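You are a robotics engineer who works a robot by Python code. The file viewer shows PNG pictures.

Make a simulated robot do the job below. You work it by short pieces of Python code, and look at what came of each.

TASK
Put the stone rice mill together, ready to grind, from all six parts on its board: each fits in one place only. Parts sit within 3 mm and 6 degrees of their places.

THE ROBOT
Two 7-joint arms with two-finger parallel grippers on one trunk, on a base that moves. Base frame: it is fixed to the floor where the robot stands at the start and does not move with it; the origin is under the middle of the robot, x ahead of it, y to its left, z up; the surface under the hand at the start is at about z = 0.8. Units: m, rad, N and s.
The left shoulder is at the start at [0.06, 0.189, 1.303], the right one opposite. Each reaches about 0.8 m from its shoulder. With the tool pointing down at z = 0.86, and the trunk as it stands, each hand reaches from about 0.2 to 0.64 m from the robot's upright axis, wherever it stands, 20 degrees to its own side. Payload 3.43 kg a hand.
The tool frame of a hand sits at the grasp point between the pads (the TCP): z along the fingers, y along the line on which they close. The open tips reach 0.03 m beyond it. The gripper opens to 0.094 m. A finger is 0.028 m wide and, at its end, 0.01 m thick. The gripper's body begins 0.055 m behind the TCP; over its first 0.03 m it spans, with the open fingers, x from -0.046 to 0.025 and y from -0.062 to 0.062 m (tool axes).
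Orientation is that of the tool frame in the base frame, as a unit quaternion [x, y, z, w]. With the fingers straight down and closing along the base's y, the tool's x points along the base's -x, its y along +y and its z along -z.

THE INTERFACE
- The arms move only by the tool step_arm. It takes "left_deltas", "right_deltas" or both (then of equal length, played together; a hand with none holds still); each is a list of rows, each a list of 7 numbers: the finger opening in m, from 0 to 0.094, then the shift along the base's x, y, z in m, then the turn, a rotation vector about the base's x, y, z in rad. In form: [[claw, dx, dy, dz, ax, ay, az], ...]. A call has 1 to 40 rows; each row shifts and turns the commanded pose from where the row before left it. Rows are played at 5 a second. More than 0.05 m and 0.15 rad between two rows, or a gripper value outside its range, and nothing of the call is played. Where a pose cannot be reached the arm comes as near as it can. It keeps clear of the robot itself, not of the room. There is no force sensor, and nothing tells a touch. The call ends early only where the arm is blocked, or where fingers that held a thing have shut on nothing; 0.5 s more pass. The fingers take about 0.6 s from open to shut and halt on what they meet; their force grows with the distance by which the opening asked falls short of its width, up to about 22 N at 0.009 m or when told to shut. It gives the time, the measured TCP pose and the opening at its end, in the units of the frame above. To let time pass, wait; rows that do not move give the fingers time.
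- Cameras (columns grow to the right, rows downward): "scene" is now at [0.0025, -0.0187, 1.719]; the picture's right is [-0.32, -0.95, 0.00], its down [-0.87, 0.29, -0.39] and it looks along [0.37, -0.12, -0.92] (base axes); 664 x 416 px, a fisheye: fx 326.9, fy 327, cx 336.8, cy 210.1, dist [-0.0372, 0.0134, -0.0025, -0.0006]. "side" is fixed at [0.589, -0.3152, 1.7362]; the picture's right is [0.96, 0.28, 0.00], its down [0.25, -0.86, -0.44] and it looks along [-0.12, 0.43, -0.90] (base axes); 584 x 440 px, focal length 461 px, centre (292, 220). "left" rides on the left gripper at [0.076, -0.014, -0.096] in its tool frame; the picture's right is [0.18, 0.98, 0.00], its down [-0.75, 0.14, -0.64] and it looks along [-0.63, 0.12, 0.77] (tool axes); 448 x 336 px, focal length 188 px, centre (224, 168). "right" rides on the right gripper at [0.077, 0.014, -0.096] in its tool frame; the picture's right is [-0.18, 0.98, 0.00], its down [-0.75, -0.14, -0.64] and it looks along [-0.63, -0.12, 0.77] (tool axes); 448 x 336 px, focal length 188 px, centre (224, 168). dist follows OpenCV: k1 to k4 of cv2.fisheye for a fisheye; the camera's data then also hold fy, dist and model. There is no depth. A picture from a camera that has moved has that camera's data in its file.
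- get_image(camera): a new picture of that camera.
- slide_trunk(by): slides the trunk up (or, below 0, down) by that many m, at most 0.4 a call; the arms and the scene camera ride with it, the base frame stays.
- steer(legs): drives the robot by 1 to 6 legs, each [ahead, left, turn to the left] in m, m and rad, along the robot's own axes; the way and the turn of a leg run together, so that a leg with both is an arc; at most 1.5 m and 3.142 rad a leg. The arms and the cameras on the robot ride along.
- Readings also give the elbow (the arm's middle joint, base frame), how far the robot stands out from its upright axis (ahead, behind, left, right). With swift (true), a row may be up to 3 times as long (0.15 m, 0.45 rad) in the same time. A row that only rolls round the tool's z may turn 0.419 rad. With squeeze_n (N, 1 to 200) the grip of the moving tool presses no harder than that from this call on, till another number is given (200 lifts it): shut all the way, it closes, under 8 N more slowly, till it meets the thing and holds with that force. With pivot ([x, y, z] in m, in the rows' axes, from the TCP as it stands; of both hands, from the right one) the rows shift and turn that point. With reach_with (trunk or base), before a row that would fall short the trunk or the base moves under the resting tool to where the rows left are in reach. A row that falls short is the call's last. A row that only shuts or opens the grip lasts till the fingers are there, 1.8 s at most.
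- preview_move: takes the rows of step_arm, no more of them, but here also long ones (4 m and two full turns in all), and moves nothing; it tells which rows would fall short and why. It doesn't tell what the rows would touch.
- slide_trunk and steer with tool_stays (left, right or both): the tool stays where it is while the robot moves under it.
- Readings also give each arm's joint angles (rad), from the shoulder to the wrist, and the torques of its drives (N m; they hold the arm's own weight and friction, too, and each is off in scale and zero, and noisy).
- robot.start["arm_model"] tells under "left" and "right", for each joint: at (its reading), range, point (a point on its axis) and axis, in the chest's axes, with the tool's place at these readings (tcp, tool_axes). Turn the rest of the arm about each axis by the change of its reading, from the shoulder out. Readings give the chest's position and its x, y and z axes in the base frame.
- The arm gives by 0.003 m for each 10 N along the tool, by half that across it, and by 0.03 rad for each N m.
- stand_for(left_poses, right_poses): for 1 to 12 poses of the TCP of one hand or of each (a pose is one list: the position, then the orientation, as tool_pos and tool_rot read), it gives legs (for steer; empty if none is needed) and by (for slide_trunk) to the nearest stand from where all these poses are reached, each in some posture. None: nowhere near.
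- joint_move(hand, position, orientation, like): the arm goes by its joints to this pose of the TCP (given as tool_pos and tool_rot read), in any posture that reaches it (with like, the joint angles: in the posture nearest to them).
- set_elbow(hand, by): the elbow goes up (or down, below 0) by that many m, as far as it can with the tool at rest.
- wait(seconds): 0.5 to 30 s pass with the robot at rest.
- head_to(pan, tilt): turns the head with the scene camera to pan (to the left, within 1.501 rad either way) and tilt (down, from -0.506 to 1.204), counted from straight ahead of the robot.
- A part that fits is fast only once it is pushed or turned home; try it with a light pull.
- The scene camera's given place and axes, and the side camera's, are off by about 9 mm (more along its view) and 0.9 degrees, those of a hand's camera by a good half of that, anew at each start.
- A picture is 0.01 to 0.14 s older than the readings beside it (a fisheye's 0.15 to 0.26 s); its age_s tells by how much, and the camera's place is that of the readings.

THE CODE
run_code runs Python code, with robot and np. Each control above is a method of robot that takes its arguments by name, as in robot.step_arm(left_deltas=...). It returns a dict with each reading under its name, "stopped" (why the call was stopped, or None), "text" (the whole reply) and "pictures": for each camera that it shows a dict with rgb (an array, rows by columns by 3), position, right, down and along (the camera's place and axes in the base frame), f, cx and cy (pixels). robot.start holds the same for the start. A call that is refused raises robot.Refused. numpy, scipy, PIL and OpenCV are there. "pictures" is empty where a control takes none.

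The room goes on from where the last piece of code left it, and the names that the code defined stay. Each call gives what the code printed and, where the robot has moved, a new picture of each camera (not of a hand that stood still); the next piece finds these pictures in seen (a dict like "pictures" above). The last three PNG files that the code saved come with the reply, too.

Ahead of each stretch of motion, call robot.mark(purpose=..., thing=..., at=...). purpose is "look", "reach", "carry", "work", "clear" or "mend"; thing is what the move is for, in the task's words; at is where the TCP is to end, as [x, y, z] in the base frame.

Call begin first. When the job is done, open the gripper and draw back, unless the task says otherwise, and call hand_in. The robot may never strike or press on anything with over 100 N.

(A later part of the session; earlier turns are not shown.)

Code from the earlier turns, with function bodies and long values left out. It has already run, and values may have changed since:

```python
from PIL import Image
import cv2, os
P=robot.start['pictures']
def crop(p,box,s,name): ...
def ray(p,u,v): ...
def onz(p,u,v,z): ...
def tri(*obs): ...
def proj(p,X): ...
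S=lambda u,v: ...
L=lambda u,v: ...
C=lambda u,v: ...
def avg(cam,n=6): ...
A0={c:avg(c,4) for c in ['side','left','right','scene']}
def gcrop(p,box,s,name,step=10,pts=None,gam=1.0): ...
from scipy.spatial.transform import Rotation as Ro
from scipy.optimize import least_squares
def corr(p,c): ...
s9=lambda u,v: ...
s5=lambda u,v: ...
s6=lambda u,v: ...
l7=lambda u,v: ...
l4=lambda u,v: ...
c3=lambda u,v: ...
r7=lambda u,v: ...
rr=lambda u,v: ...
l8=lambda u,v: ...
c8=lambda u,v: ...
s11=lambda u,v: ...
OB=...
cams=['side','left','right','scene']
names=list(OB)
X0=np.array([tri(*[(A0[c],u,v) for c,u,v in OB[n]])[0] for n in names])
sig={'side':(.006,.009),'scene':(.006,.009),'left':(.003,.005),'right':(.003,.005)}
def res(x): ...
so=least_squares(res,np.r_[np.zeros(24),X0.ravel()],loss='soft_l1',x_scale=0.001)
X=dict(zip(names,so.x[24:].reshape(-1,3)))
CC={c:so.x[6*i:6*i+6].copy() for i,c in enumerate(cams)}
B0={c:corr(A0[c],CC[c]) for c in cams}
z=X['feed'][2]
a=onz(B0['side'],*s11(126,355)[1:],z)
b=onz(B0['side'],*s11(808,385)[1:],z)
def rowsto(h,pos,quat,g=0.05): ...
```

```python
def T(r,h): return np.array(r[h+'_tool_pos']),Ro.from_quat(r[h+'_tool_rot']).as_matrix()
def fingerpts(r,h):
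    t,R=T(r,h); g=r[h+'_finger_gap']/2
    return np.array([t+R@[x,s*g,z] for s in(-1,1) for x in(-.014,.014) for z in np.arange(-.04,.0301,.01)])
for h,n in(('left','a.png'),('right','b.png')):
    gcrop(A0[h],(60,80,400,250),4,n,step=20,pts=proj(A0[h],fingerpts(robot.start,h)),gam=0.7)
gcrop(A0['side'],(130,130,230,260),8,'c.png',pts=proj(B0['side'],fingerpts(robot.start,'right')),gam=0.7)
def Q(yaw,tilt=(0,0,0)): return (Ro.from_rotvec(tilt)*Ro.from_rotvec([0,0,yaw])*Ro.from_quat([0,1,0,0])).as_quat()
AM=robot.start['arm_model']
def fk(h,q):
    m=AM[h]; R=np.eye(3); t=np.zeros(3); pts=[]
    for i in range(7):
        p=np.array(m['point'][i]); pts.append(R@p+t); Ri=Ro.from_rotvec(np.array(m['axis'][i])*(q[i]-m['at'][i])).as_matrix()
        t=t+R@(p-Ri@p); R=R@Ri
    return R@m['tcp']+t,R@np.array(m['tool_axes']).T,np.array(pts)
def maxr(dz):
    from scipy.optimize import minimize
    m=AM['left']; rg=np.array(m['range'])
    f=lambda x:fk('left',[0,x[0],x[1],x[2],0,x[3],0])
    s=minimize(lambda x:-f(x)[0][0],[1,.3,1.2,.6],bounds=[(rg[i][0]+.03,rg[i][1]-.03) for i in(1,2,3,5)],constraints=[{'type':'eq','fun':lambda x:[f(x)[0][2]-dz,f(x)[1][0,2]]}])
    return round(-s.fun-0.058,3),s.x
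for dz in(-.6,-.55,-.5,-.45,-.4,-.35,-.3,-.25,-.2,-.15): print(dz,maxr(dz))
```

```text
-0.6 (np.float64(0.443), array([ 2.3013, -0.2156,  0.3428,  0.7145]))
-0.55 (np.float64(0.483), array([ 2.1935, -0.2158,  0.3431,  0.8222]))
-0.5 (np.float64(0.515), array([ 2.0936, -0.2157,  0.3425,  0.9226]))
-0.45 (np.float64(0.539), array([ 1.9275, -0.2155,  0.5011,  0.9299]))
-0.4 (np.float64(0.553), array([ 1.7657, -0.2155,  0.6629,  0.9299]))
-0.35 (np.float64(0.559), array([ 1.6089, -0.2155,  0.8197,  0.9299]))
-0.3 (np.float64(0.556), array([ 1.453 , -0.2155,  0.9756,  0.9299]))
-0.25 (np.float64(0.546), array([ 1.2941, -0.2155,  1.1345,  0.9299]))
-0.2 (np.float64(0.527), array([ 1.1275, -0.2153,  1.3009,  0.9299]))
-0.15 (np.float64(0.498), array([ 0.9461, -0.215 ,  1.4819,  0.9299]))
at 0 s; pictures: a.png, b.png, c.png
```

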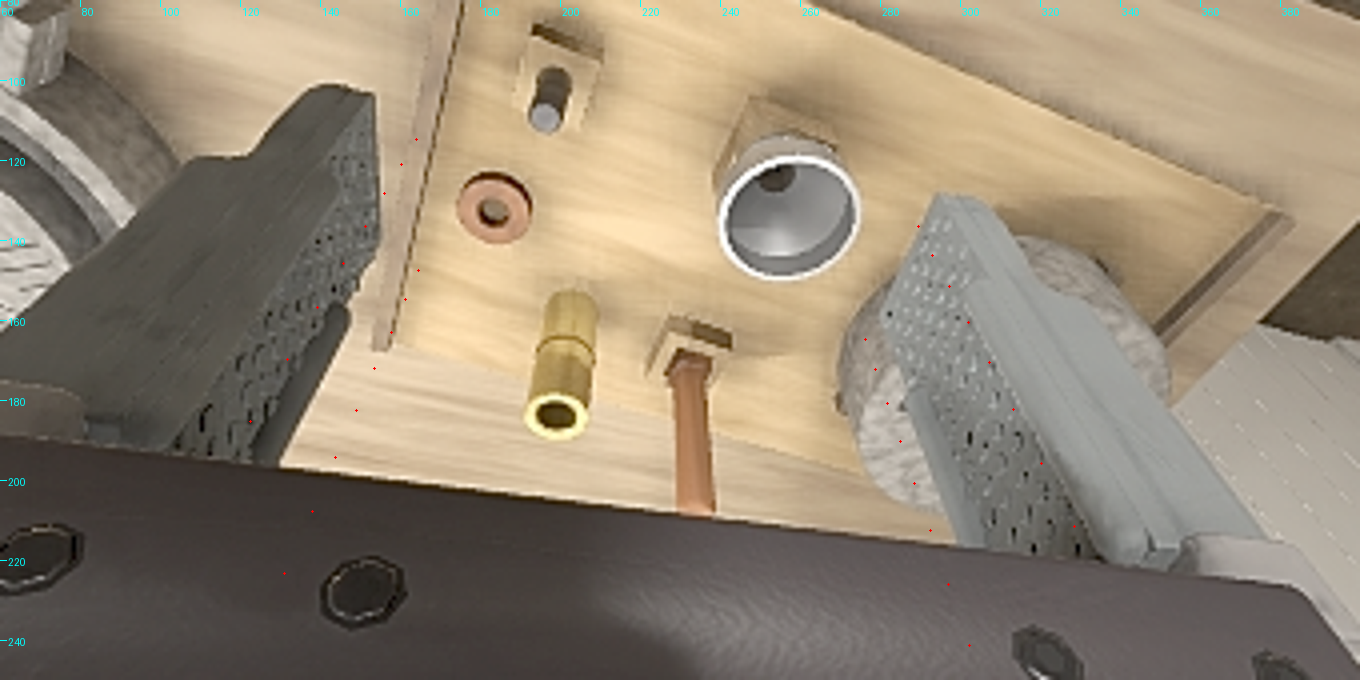

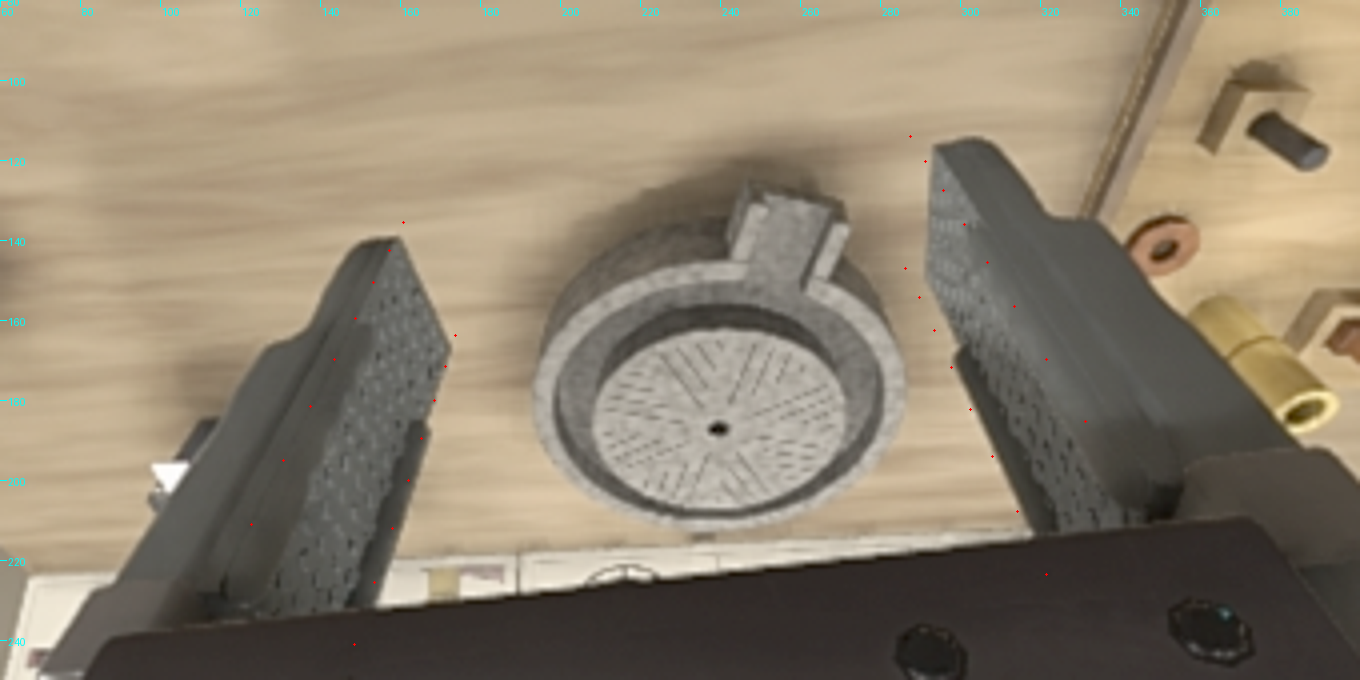

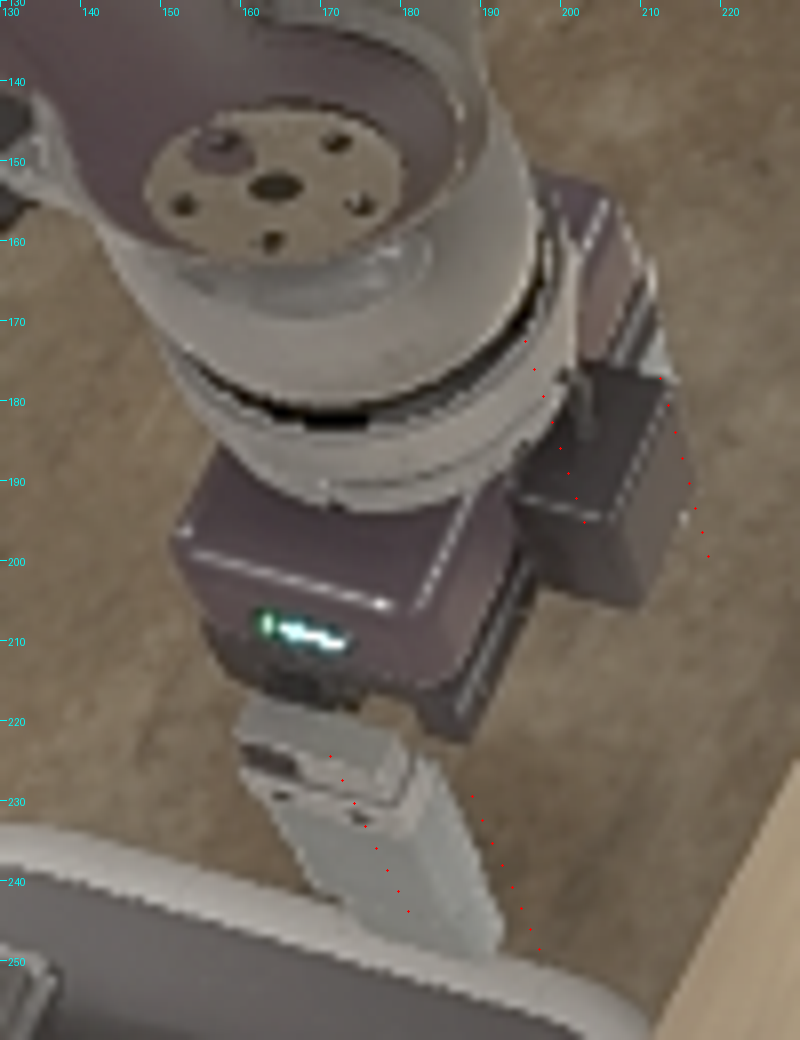

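```python
gcrop(A0['side'],(0,0,300,400),3,'a.png',step=20,gam=0.6)
gcrop(A0['scene'],(0,100,330,416),3,'b.png',step=20,gam=0.6)
s=B0['side']
for z in(.1,.15,.2,.25,.3): print(z,[onz(s,u,v,z)[:2] for u,v in[(155,363),(160,238),(212,260),(68,318)]])
for z in(0,.1,.2,.3): print('basket',z,[onz(s,u,v,z)[:2] for u,v in[(85,150),(122,152),(124,130),(103,120)]])
print('edge',onz(s,323,51,.81),onz(s,118,438,.81))
print('floor', [onz(B0['scene'],u,v,0)[:2] for u,v in[(68,245),(0,195),(40,330),(100,400),(200,410)]])
for z in(.1,.2,.3,.4): print('low shelf',z,[onz(B0['scene'],u,v,z)[:2] for u,v in[(185,286),(255,276),(400,245)]])
```

```text
0.1 [array([ 0.0713, -0.1767]), array([-0.1065,  0.2598]), array([0.1192, 0.2331]), array([-0.2895, -0.1241])]
0.15 [array([ 0.0871, -0.1808]), array([-0.0852,  0.2422]), array([0.1336, 0.2164]), array([-0.2625, -0.1298])]
0.2 [array([ 0.103 , -0.1849]), array([-0.0639,  0.2247]), array([0.148 , 0.1997]), array([-0.2356, -0.1355])]
0.25 [array([ 0.1188, -0.189 ]), array([-0.0426,  0.2072]), array([0.1624, 0.183 ]), array([-0.2086, -0.1413])]
0.3 [array([ 0.1347, -0.1932]), array([-0.0212,  0.1896]), array([0.1768, 0.1662]), array([-0.1817, -0.147 ])]
basket 0 [array([-0.6553,  0.599 ]), array([-0.4905,  0.6383]), array([-0.5373,  0.7537]), array([-0.6576,  0.7779])]
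basket 0.1 [array([-0.5834,  0.5463]), array([-0.4281,  0.5834]), array([-0.4722,  0.6921]), array([-0.5856,  0.7149])]
basket 0.2 [array([-0.5114,  0.4937]), array([-0.3657,  0.5284]), array([-0.4071,  0.6305]), array([-0.5135,  0.6518])]
basket 0.3 [array([-0.4395,  0.441 ]), array([-0.3033,  0.4735]), array([-0.342 ,  0.5689]), array([-0.4414,  0.5888])]
edge [0.3897 0.661  0.81  ] [ 0.2877 -0.3743  0.81  ]
floor [array([1.0678, 1.7454]), array([1.9781, 3.0616]), array([0.4783, 2.1605]), array([-0.065 ,  1.5934]), array([-0.1866,  0.8421])]
low shelf 0.1 [array([0.5023, 0.6983]), array([0.4512, 0.2912]), array([ 0.3782, -0.4812])]
low shelf 0.2 [array([0.4715, 0.6544]), array([0.4236, 0.2724]), array([ 0.355 , -0.4526])]
low shelf 0.3 [array([0.4408, 0.6106]), array([0.396 , 0.2535]), array([ 0.3319, -0.424 ])]
low shelf 0.4 [array([0.41  , 0.5667]), array([0.3683, 0.2347]), array([ 0.3088, -0.3954])]
at 0 s; pictures: a.png, b.png
```

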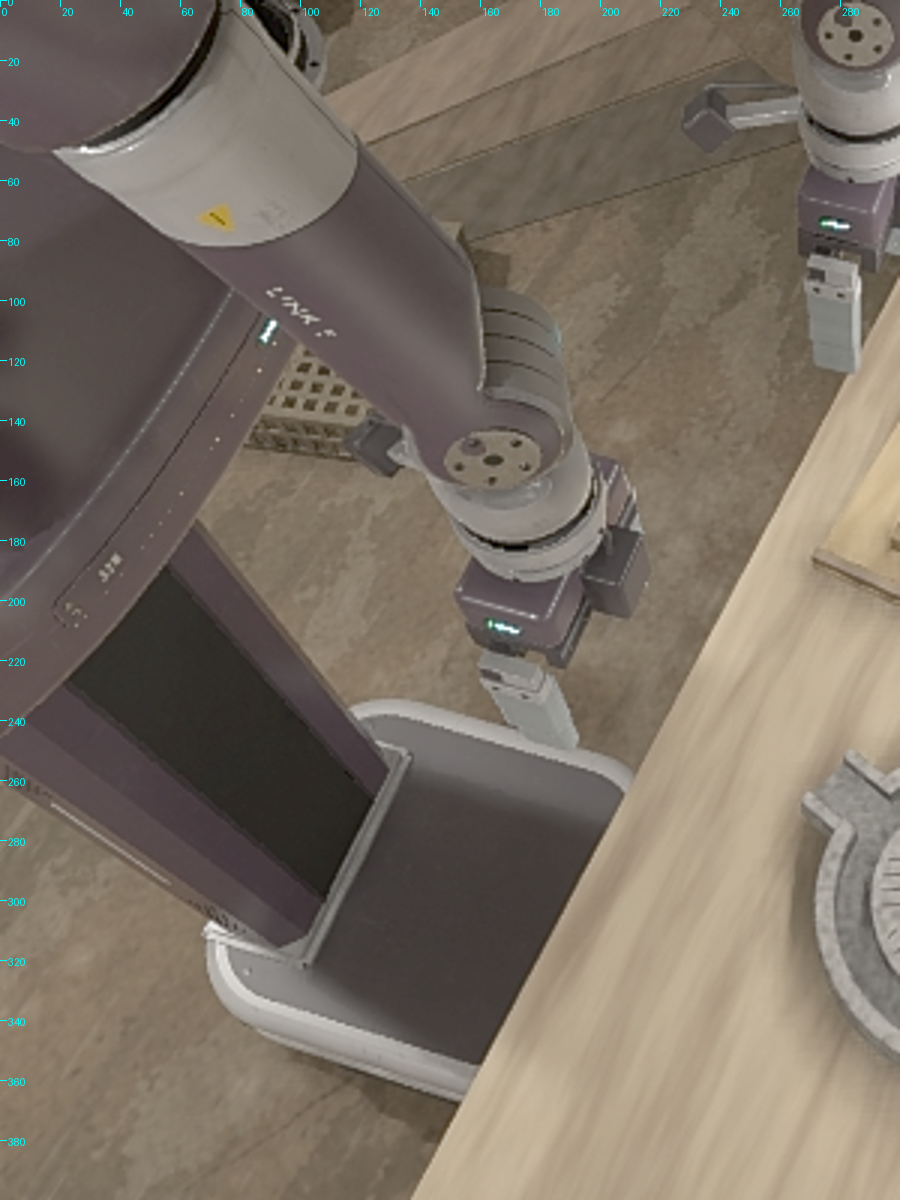

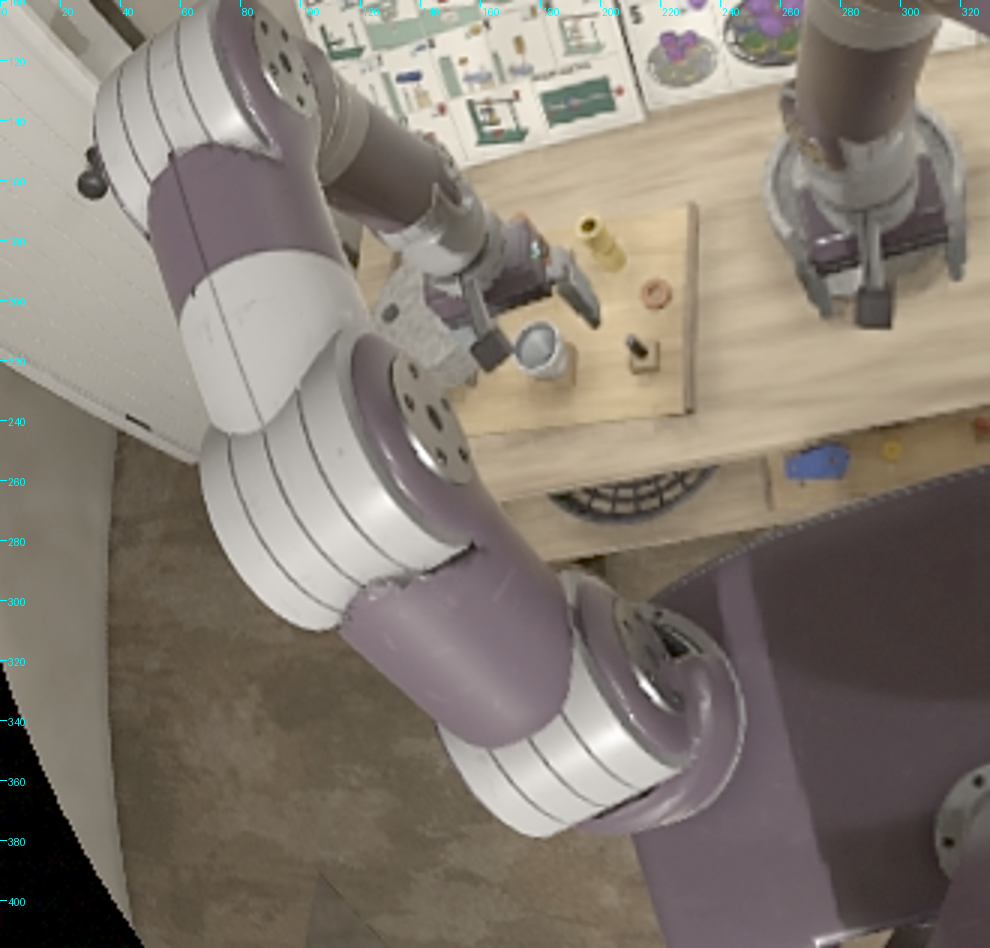

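```python
robot.mark(purpose="reach",thing="pivot pin of the rice mill",at=[0.462,0.238,0.875])
r=robot.steer(legs=[[0.0634,0.3336,-0.10]]); print(r['text'])
A1={c:avg(c,4) for c in cams}
gcrop(A1['right'],(100,20,400,240),4,'a.png',step=20,gam=0.8)
gcrop(A1['left'],(0,0,300,220),4,'b.png',step=20,gam=0.8)
```

```text
time_s: 2.4
left_tool_pos: [0.5179, 0.5652, 1.0606]
left_tool_rot: [0.05, 0.999, 0.0, -0.001]
left_finger_gap: 0.094
left_joint angles: [0.237, 0.55, 0.386, 1.831, 0.002, 0.374, -0.237]
left_joint torques: [-1.63, -11.49, -7.92, -3.04, -0.05, 0.13, 0.1]
left_elbow: [0.3895, 0.5451, 1.5048]
right_tool_pos: [0.4221, 0.2714, 1.0815]
right_tool_rot: [0.05, 0.999, 0.0, -0.002]
right_finger_gap: 0.094
right_joint angles: [-0.511, 0.433, 0.382, 1.984, -0.002, 0.344, 0.513]
right_joint torques: [-0.53, -8.33, -5.7, -3.03, -0.24, -0.03, 0.06]
right_elbow: [0.3075, 0.2263, 1.5304]
trunk travel left (down, up): [-0.875, 0.115]
robot x, y, heading: [0.0794, 0.3316, -0.095]
stands out: [0.462, 0.23, 0.335, 0.279]
chest position: [0.0798, 0.3322, 1.3031]
chest axes: [[0.9951, -0.0993, -0.0009], [0.0993, 0.9951, 0.0008], [0.0008, -0.0009, 1.0]]
head pan, tilt: [-0.323, 1.171]
side std 0.6093175527505645
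left std 1.6799900202228768
right std 2.5949789600701236
scene std 0.5973373754976098
at 2 s; pictures: scene, right, left, side, a.png, b.png
```

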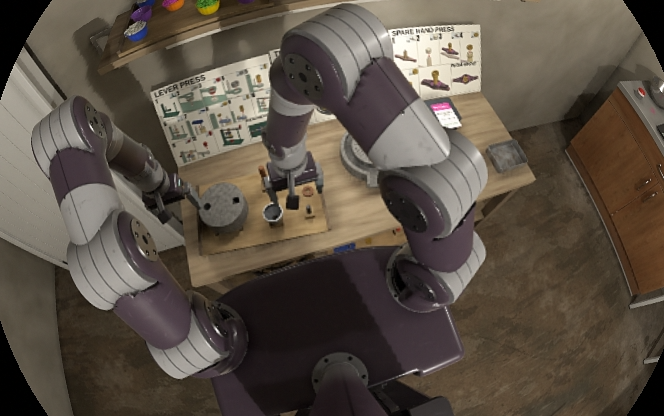

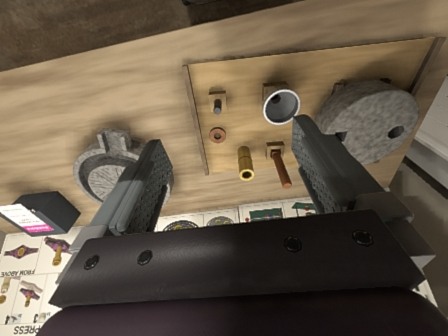

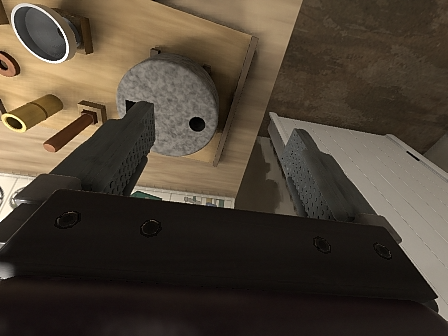

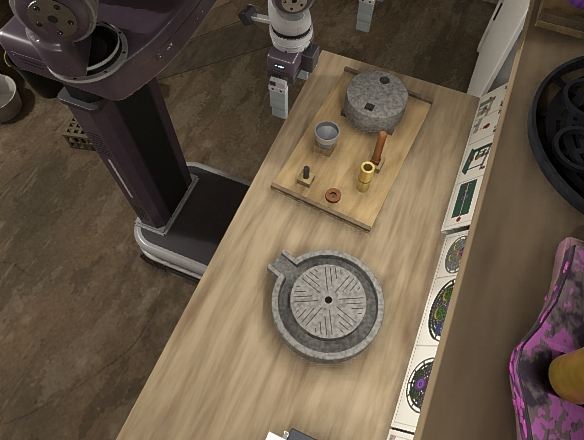

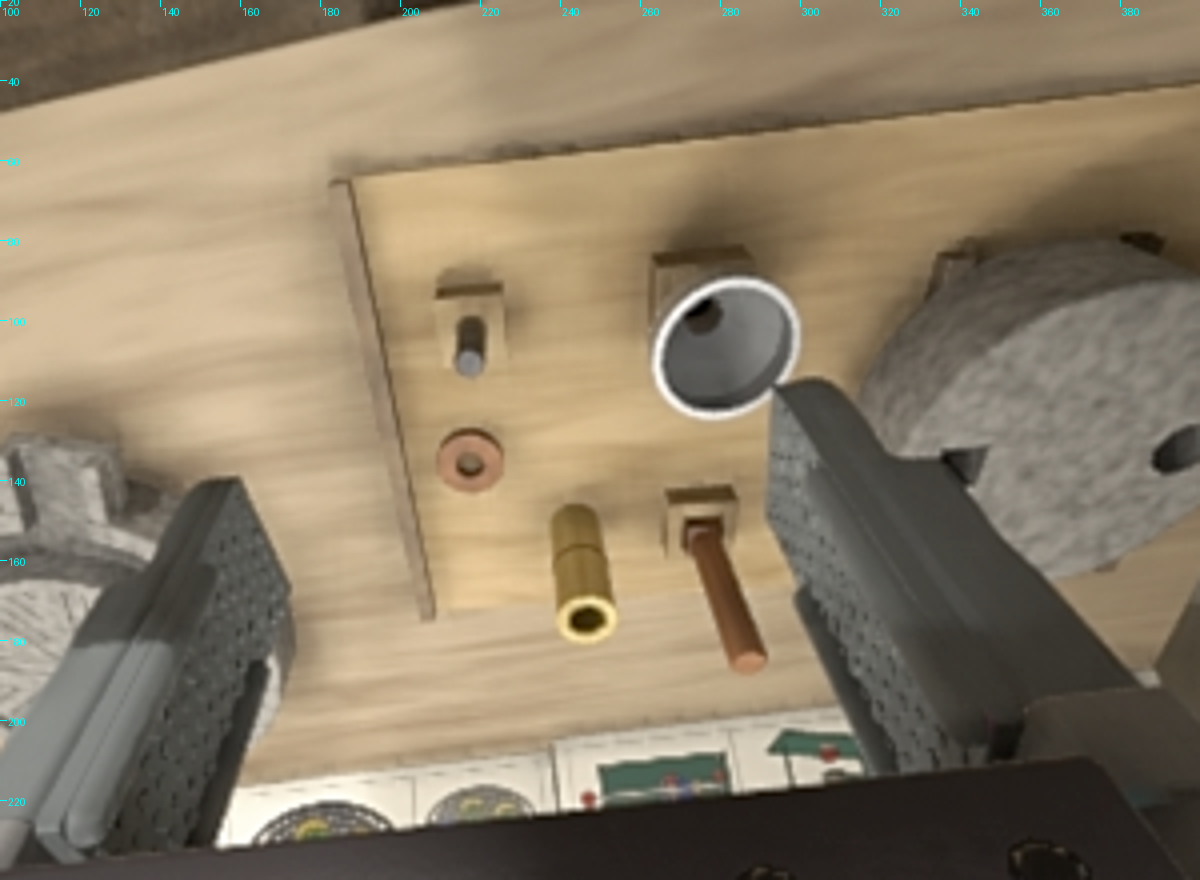

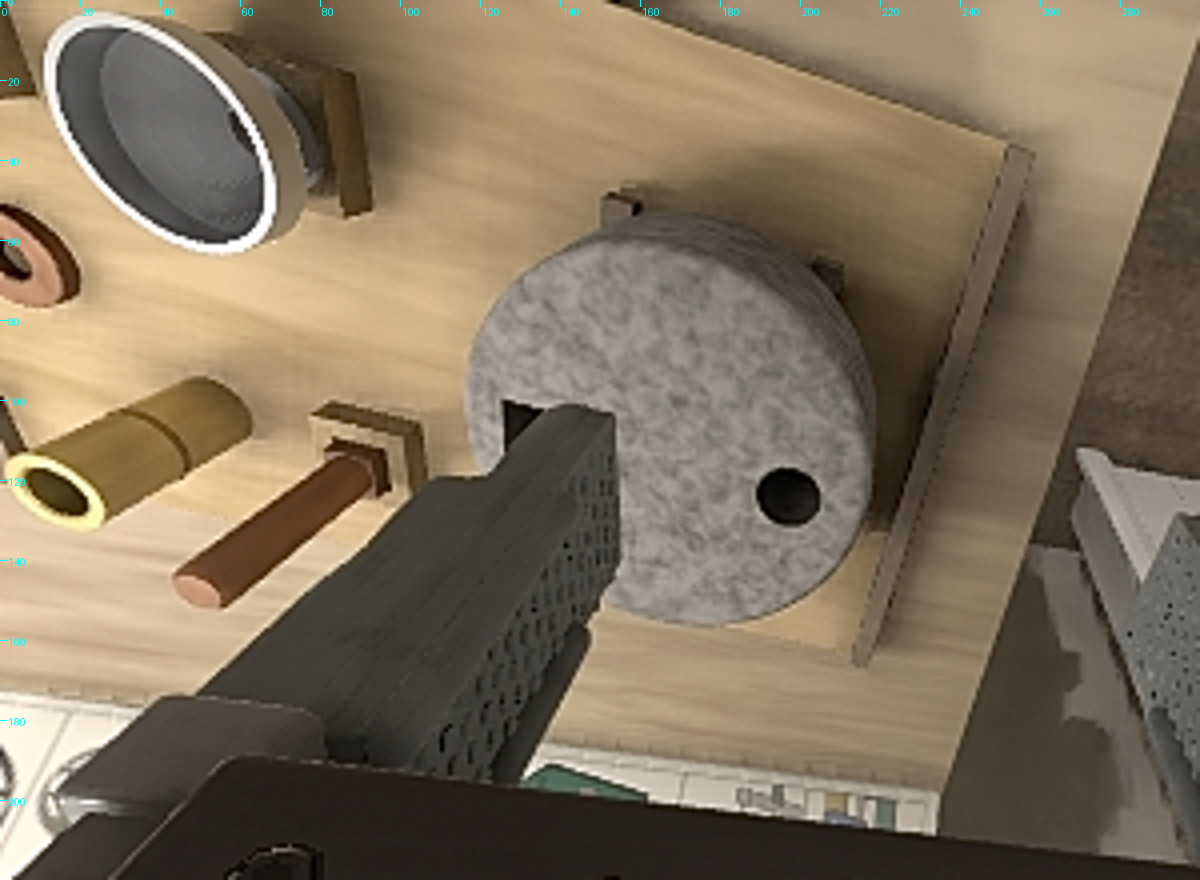

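```python
def Rc(p): 
    R=np.stack([p['right'],p['down'],p['along']],1); U,_,V=np.linalg.svd(R); return U@V
for h in('left','right'):
  for A in(A0,A1):
    p=A[h]; rd=robot.start if A is A0 else r; t,R=T(rd,h)
    print(h,p['position'],R.T@(p['position']-t),Ro.from_matrix(R.T@Rc(p)).as_rotvec())
print(A0['scene']['position'],A1['scene']['position'])
gcrop(A1['scene'],(185,150,345,260),7,'c.png',gam=0.8)
def two(p,b1,b2,s,name,**k):
    gcrop(p,b1,s,'t1.png',**k);gcrop(p,b2,s,'t2.png',**k);a=Image.open('t1.png').copy();b=Image.open('t2.png').copy();os.remove('t1.png');os.remove('t2.png')
    im=Image.new('RGB',(a.width+b.width,max(a.height,b.height)));im.paste(a,(0,0));im.paste(b,(a.width,0));im.save(name)
two(A0['left'],(125,90,175,170),(265,115,315,195),10,'a.png',gam=.7)
two(A0['right'],(135,125,185,205),(275,100,325,180),10,'b.png',gam=.7)
```

```text
left [0.3379 0.2596 1.1537] [ 0.0766 -0.0156 -0.0957] [-0.5753 -0.4794  1.324 ]
left [0.4403 0.5568 1.1549] [ 0.0766 -0.0161 -0.0941] [-0.5821 -0.4833  1.3283]
right [ 0.2733 -0.0131  1.1764] [ 0.0767  0.0135 -0.0948] [-0.5063 -0.6103  1.6754]
right [0.3495 0.2914 1.1775] [ 0.0746  0.0126 -0.0957] [-0.5071 -0.6098  1.6763]
[ 0.0025 -0.0187  1.719 ] [0.0786 0.3124 1.719 ]
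at 2 s; pictures: c.png, a.png, b.png
```

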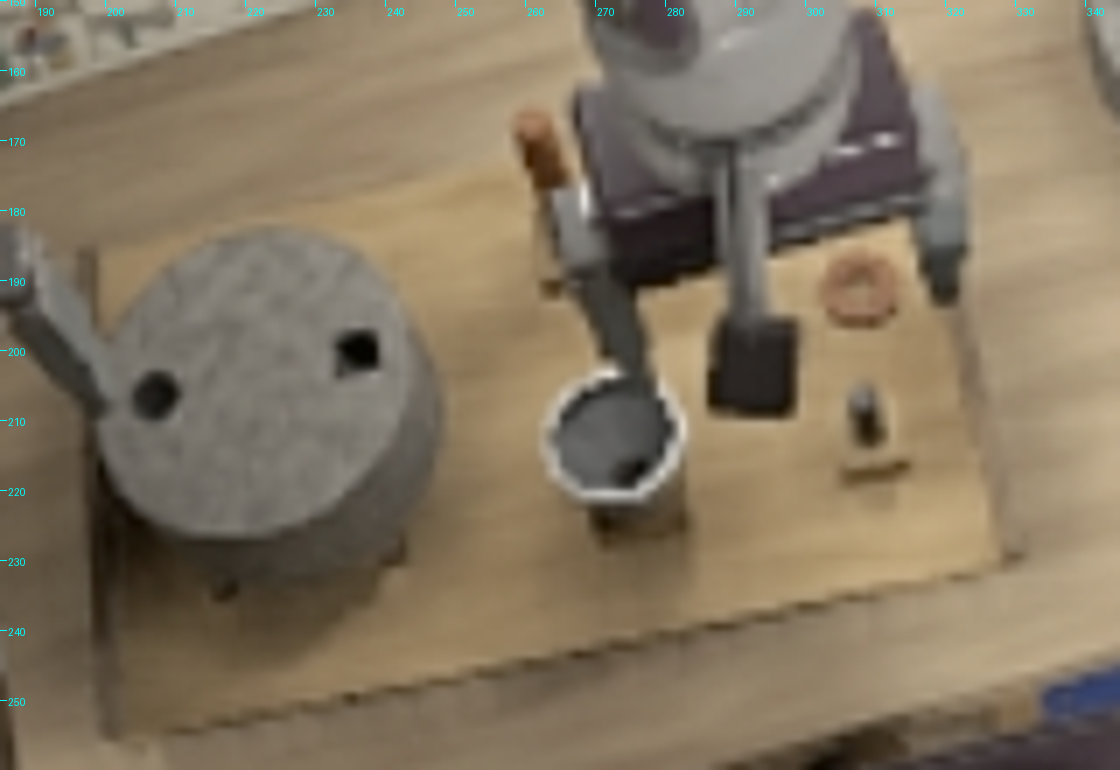

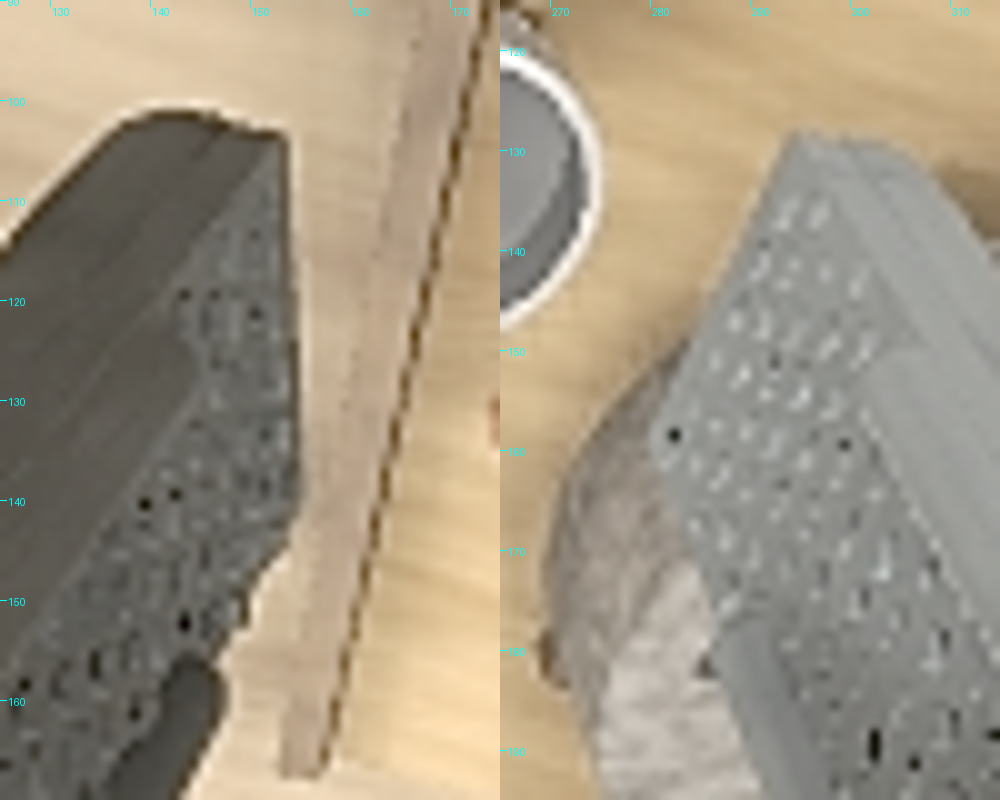

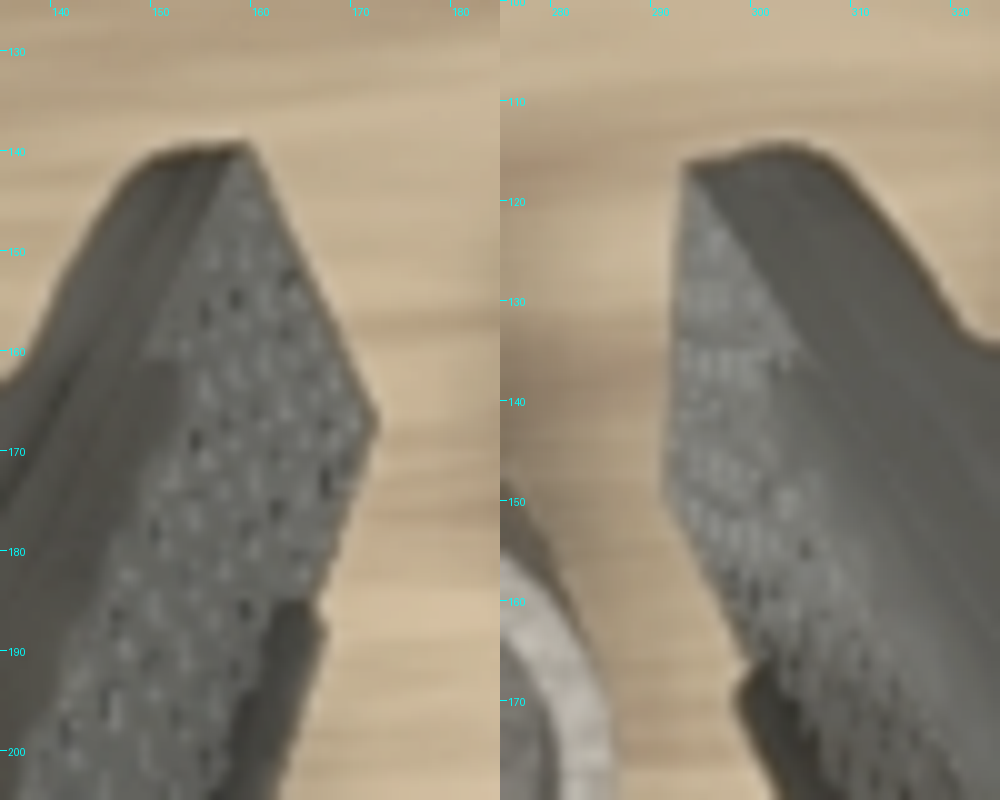

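```python
VW={'side':('side',A0['side']),'left':('left',A0['left']),'right':('right',A0['right']),'scene':('scene',A0['scene']),'left1':('left',A1['left']),'right1':('right',A1['right']),'scene1':('scene',A1['scene'])}
RD={'left':[(A0['left'],robot.start),(A1['left'],r)],'right':[(A0['right'],robot.start),(A1['right'],r)]}
NOM={'left':np.array([.076,-.014,-.096]),'right':np.array([.077,.014,-.096])}
def mount(h):
    ts=[];Rs=[]
    for p,rd in RD[h]:
        t,R=T(rd,h); ts.append(R.T@(p['position']-t)); Rs.append(R.T@Rc(p))
    n=len(ts); t=(np.sum(ts,0)+8*NOM[h])/(n+8)
    return np.clip(t,NOM[h]-.0005,NOM[h]+.0005),Ro.from_matrix(Rs).mean().as_matrix()
def tcp(h,p):
    t,M=MT[h]; R=Rc(p)@M.T; return p['position']-R@t,R
MT={h:mount(h) for h in NOM}
def toolcam(h,c):
    t,M=MT[h]; return corr(dict(position=t,right=M[:,0],down=M[:,1],along=M[:,2],f=187.5,cx=224.,cy=168.),c)
r1=lambda u,v:('right1',100+u/4,20+v/4); l1=lambda u,v:('left1',u/4,v/4); c1=lambda u,v:('scene1',185+u/7,150+v/7)
OB['washer']+=[r1(470,462),c1(861,287)]; OB['pintop']+=[r1(469,363),c1(863,398)]; OB['sleevetop']+=[r1(586.5,619),l1(54,491)]
OB['handletop']+=[r1(747,661),l1(197,592),c1(533,123)]; OB['feed']+=[l1(788,496),c1(156,395),('right1',395.5,132)]
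OB['rail1']+=[l1(1033,154)];OB['rail2']+=[r1(351,181)];OB['rail3']+=[r1(435,618)]
OB['square']=[s11(381,514),c1(357,351)]
OB['hopper']+=[c1(615,436)]
TIP={'left':{(1,-1):(153.7,103.2),(-1,-1):(155.2,141.5),(1,1):(294.2,128.0),(-1,1):(279.6,159.0)},'right':{(1,-1):(159.8,138.9),(-1,-1):(173.0,167.2),(1,1):(293.2,116.0),(-1,1):(291.2,149.5)}}
def BA():
    global CC,X,TG
    names=list(OB); X0=np.array([tri(*[(VW[c][1],u,v) for c,u,v in OB[n]])[0] for n in names])
    def res(x,lab=False):
        cs={c:x[6*i:6*i+6] for i,c in enumerate(cams)}
        cc={k:corr(p,cs[c]) for k,(c,p) in VW.items()}; XX=x[27:].reshape(-1,3); r=[];l=[]
        for n,Xn in zip(names,XX):
            for c,u,v in OB[n]: r+=list((proj(cc[c],Xn)[0]-[u,v])/0.3); l+=[(n,c)]*2
        w,g,zt=x[24:27]
        for h in TIP:
            tc=toolcam(h,cs[h])
            for (a,b),uv in TIP[h].items(): r+=list((proj(tc,[a*w,b*g,zt])[0]-uv)/0.3); l+=[(h,a,b)]*2
        r+=[(w-.014)/.0007,(g-.047)/.0005,(zt-.03)/.002]
        for c in cams: r+=list(cs[c][:3]/sig[c][0]/[1,1,1.7])+list(cs[c][3:]/sig[c][1])
        return (np.array(r),l) if lab else np.array(r)
    so=least_squares(res,np.r_[np.zeros(24),.014,.047,.03,X0.ravel()],loss='soft_l1',f_scale=1.5,x_scale=0.001)
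    rr_,l=res(so.x,True); print('cost',so.cost,[(a,round(b*.3,1)) for a,b in zip(l,rr_) if abs(b)>2])
    CC={c:so.x[6*i:6*i+6].copy() for i,c in enumerate(cams)}; TG=so.x[24:27]; X=dict(zip(names,so.x[27:].reshape(-1,3)))
    sd=np.sqrt(np.diag(np.linalg.inv(so.jac.T@so.jac)))
    for i,c in enumerate(cams): print(c,CC[c],sd[6*i:6*i+6])
    print('tip',TG)
    for i,n in enumerate(names): print(n,X[n],sd[27+3*i:30+3*i])
BA()
```

```text
cost 54.9160775015269 [(('rail1', 'side'), np.float64(1.1)), (('rail1', 'side'), np.float64(-1.3)), (('rail2', 'scene'), np.float64(0.7)), (('rail2', 'scene'), np.float64(0.6)), (('rail3', 'scene'), np.float64(0.9)), (('left', -1, -1), np.float64(-1.1))]
side [ 0.001   0.0028  0.0055  0.0065  0.0099 -0.0081] [0.0041 0.0039 0.003  0.004  0.0042 0.0022]
left [0.0007 0.0035 0.0133 0.0019 0.0004 0.0018] [0.0003 0.0013 0.0019 0.0032 0.002  0.0015]
right [-0.0016 -0.0027  0.0062  0.001  -0.0011 -0.0002] [0.0003 0.0013 0.0019 0.0031 0.0015 0.001 ]
scene [-0.0153 -0.0049 -0.0124  0.0111  0.003  -0.012 ] [0.0049 0.005  0.004  0.0053 0.0053 0.0017]
tip [0.0137 0.0472 0.0289]
washer [0.5423 0.218  0.8176] [0.001  0.0005 0.0023]
pintop [0.4712 0.2415 0.8619] [0.0009 0.0004 0.0022]
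sleevetop [0.6012 0.2622 0.8935] [0.0008 0.0005 0.0022]
hopper [0.49   0.3442 0.8758] [0.0011 0.0007 0.0026]
handletop [0.6143 0.3304 0.9298] [0.0008 0.0005 0.0022]
hole [ 0.5936 -0.0377  0.8599] [0.001  0.0006 0.0024]
feed [0.5871 0.5283 0.8821] [0.001  0.0005 0.0023]
sp1 [ 0.4566 -0.0027  0.847 ] [0.0009 0.0005 0.0022]
sp2 [0.478  0.0436 0.8457] [0.001  0.0005 0.0023]
sp3 [0.5116 0.0192 0.8484] [0.001  0.0006 0.0023]
rail1 [0.4773 0.6116 0.8149] [0.0011 0.0006 0.0026]
rail2 [0.3999 0.2095 0.8158] [0.001  0.0006 0.0023]
rail3 [0.6438 0.1627 0.8161] [0.0011 0.0006 0.0025]
square [0.5691 0.4351 0.884 ] [0.0011 0.0012 0.0027]
at 2 s; pictures: none, as the robot has not moved
```

```python
from scipy.interpolate import PchipInterpolator
def now(h):
    rd=robot.get_image(camera=h); return tcp(h,rd['pictures'][h])+(rd[h+'_finger_gap'],)
def path(p0,wps,n):
    W=np.array([p0]+[np.array(w,float) for w in wps]); d=np.r_[0,np.cumsum(np.linalg.norm(np.diff(W,axis=0),axis=1)+1e-9)]
    f=PchipInterpolator(d/d[-1],W); t=np.linspace(0,1,n+1); s=0.5-0.5*np.cos(np.pi*t); s=0.8*s+0.2*t
    return f(s),s
def mk(h,wps,quat=None,g=None,g0=None,v=0.15,n=None,start=None,rs=(0,1),gs=(0,1)):
    p0,R0,gn=start or now(h)
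    Lg=np.linalg.norm(np.diff(np.array([p0]+list(wps),float),axis=0),axis=1).sum()
    a=np.zeros(3) if quat is None else (Ro.from_quat(quat)*Ro.from_matrix(R0).inv()).as_rotvec()
    n=n or int(min(40,max(2,np.ceil(Lg/v*5),np.ceil(np.linalg.norm(a)/0.095/(rs[1]-rs[0])))))
    Pp,s=path(p0,wps,n); sr=np.clip((s-rs[0])/(rs[1]-rs[0]),0,1); sg=np.clip((s-gs[0])/(gs[1]-gs[0]),0,1)
    if g0 is None: g0=g
    return [[float(np.clip(g0+(g-g0)*sg[i+1],0,.094)),*map(float,Pp[i+1]-Pp[i]),*map(float,a*(sr[i+1]-sr[i]))] for i in range(n)]
V={}
def shot(h,name,rd=None):
    ims=[]
    for i in range(4):
        q=robot.get_image(camera=h); p=q['pictures'][h]; ims.append(p['rgb'].astype(float))
    p=dict(p); p['rgb']=np.mean(ims,0).round().astype(np.uint8); V[name]=p; p['cam']=h
    if rd is not None and h in RD: RD[h].append((p,rd)); p['rd']={k:v for k,v in rd.items() if k!='pictures'}
    return p
def tilt(R): 
    return np.array([R[0,2],R[1,2]]),np.arctan2(-R[1,0],-R[0,0])
def rep(rd,h,name):
    p=shot(h,name,rd); t,R=tcp(h,p)
    print(name,h,'stopped',rd['stopped'],'t',rd['time_s'],'tcp',t,'read',rd[h+'_tool_pos'],'tilt,yaw',tilt(R),'gap',rd[h+'_finger_gap'],'\n   q',rd[h+'_joint angles'],'tau',rd[h+'_joint torques'],'trunk',rd['trunk travel left (down, up)'])
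    return p
print(robot.get_image(camera='right').keys())
GAP={'left':.094,'right':.094}
def now(h):
    rd=robot.get_image(camera=h); return tcp(h,rd['pictures'][h])+(GAP[h],)
robot.mark(purpose="reach",thing="pivot pin of the rice mill",at=[0.4712,0.2415,0.873])
rows=mk('right',[[0.468,0.243,0.97],[0.4712,0.2415,0.912]],Q(-0.1),g=0.04,g0=0.094)
r=robot.step_arm(right_deltas=rows); p=rep(r,'right','r2'); print(r['pictures'].keys())
pc=corr(p,CC['right'])
gcrop(p,(150,60,400,240),5,'a.png',pts=proj(pc,np.array([X[n] for n in('washer','pintop','sleevetop','hopper','handletop','rail2','rail3')])),gam=.8)
```

```text
dict_keys(['stopped', 'text', 'taken', 'pictures'])
r2 right stopped None t 4.9 tcp [0.471  0.2436 0.913 ] read [0.4704, 0.2438, 0.9131] tilt,yaw (array([-0.0008, -0.0043]), np.float64(-0.09939493193155438)) gap 0.0402 
   q [-0.391, 0.956, 0.468, 1.585, -0.028, 0.129, 0.419] tau [-0.25, -11.16, -5.59, -1.03, -0.19, -0.04, 0.0] trunk [-0.875, 0.115]
dict_keys([])
at 5 s; pictures: scene, right, side, a.png
```

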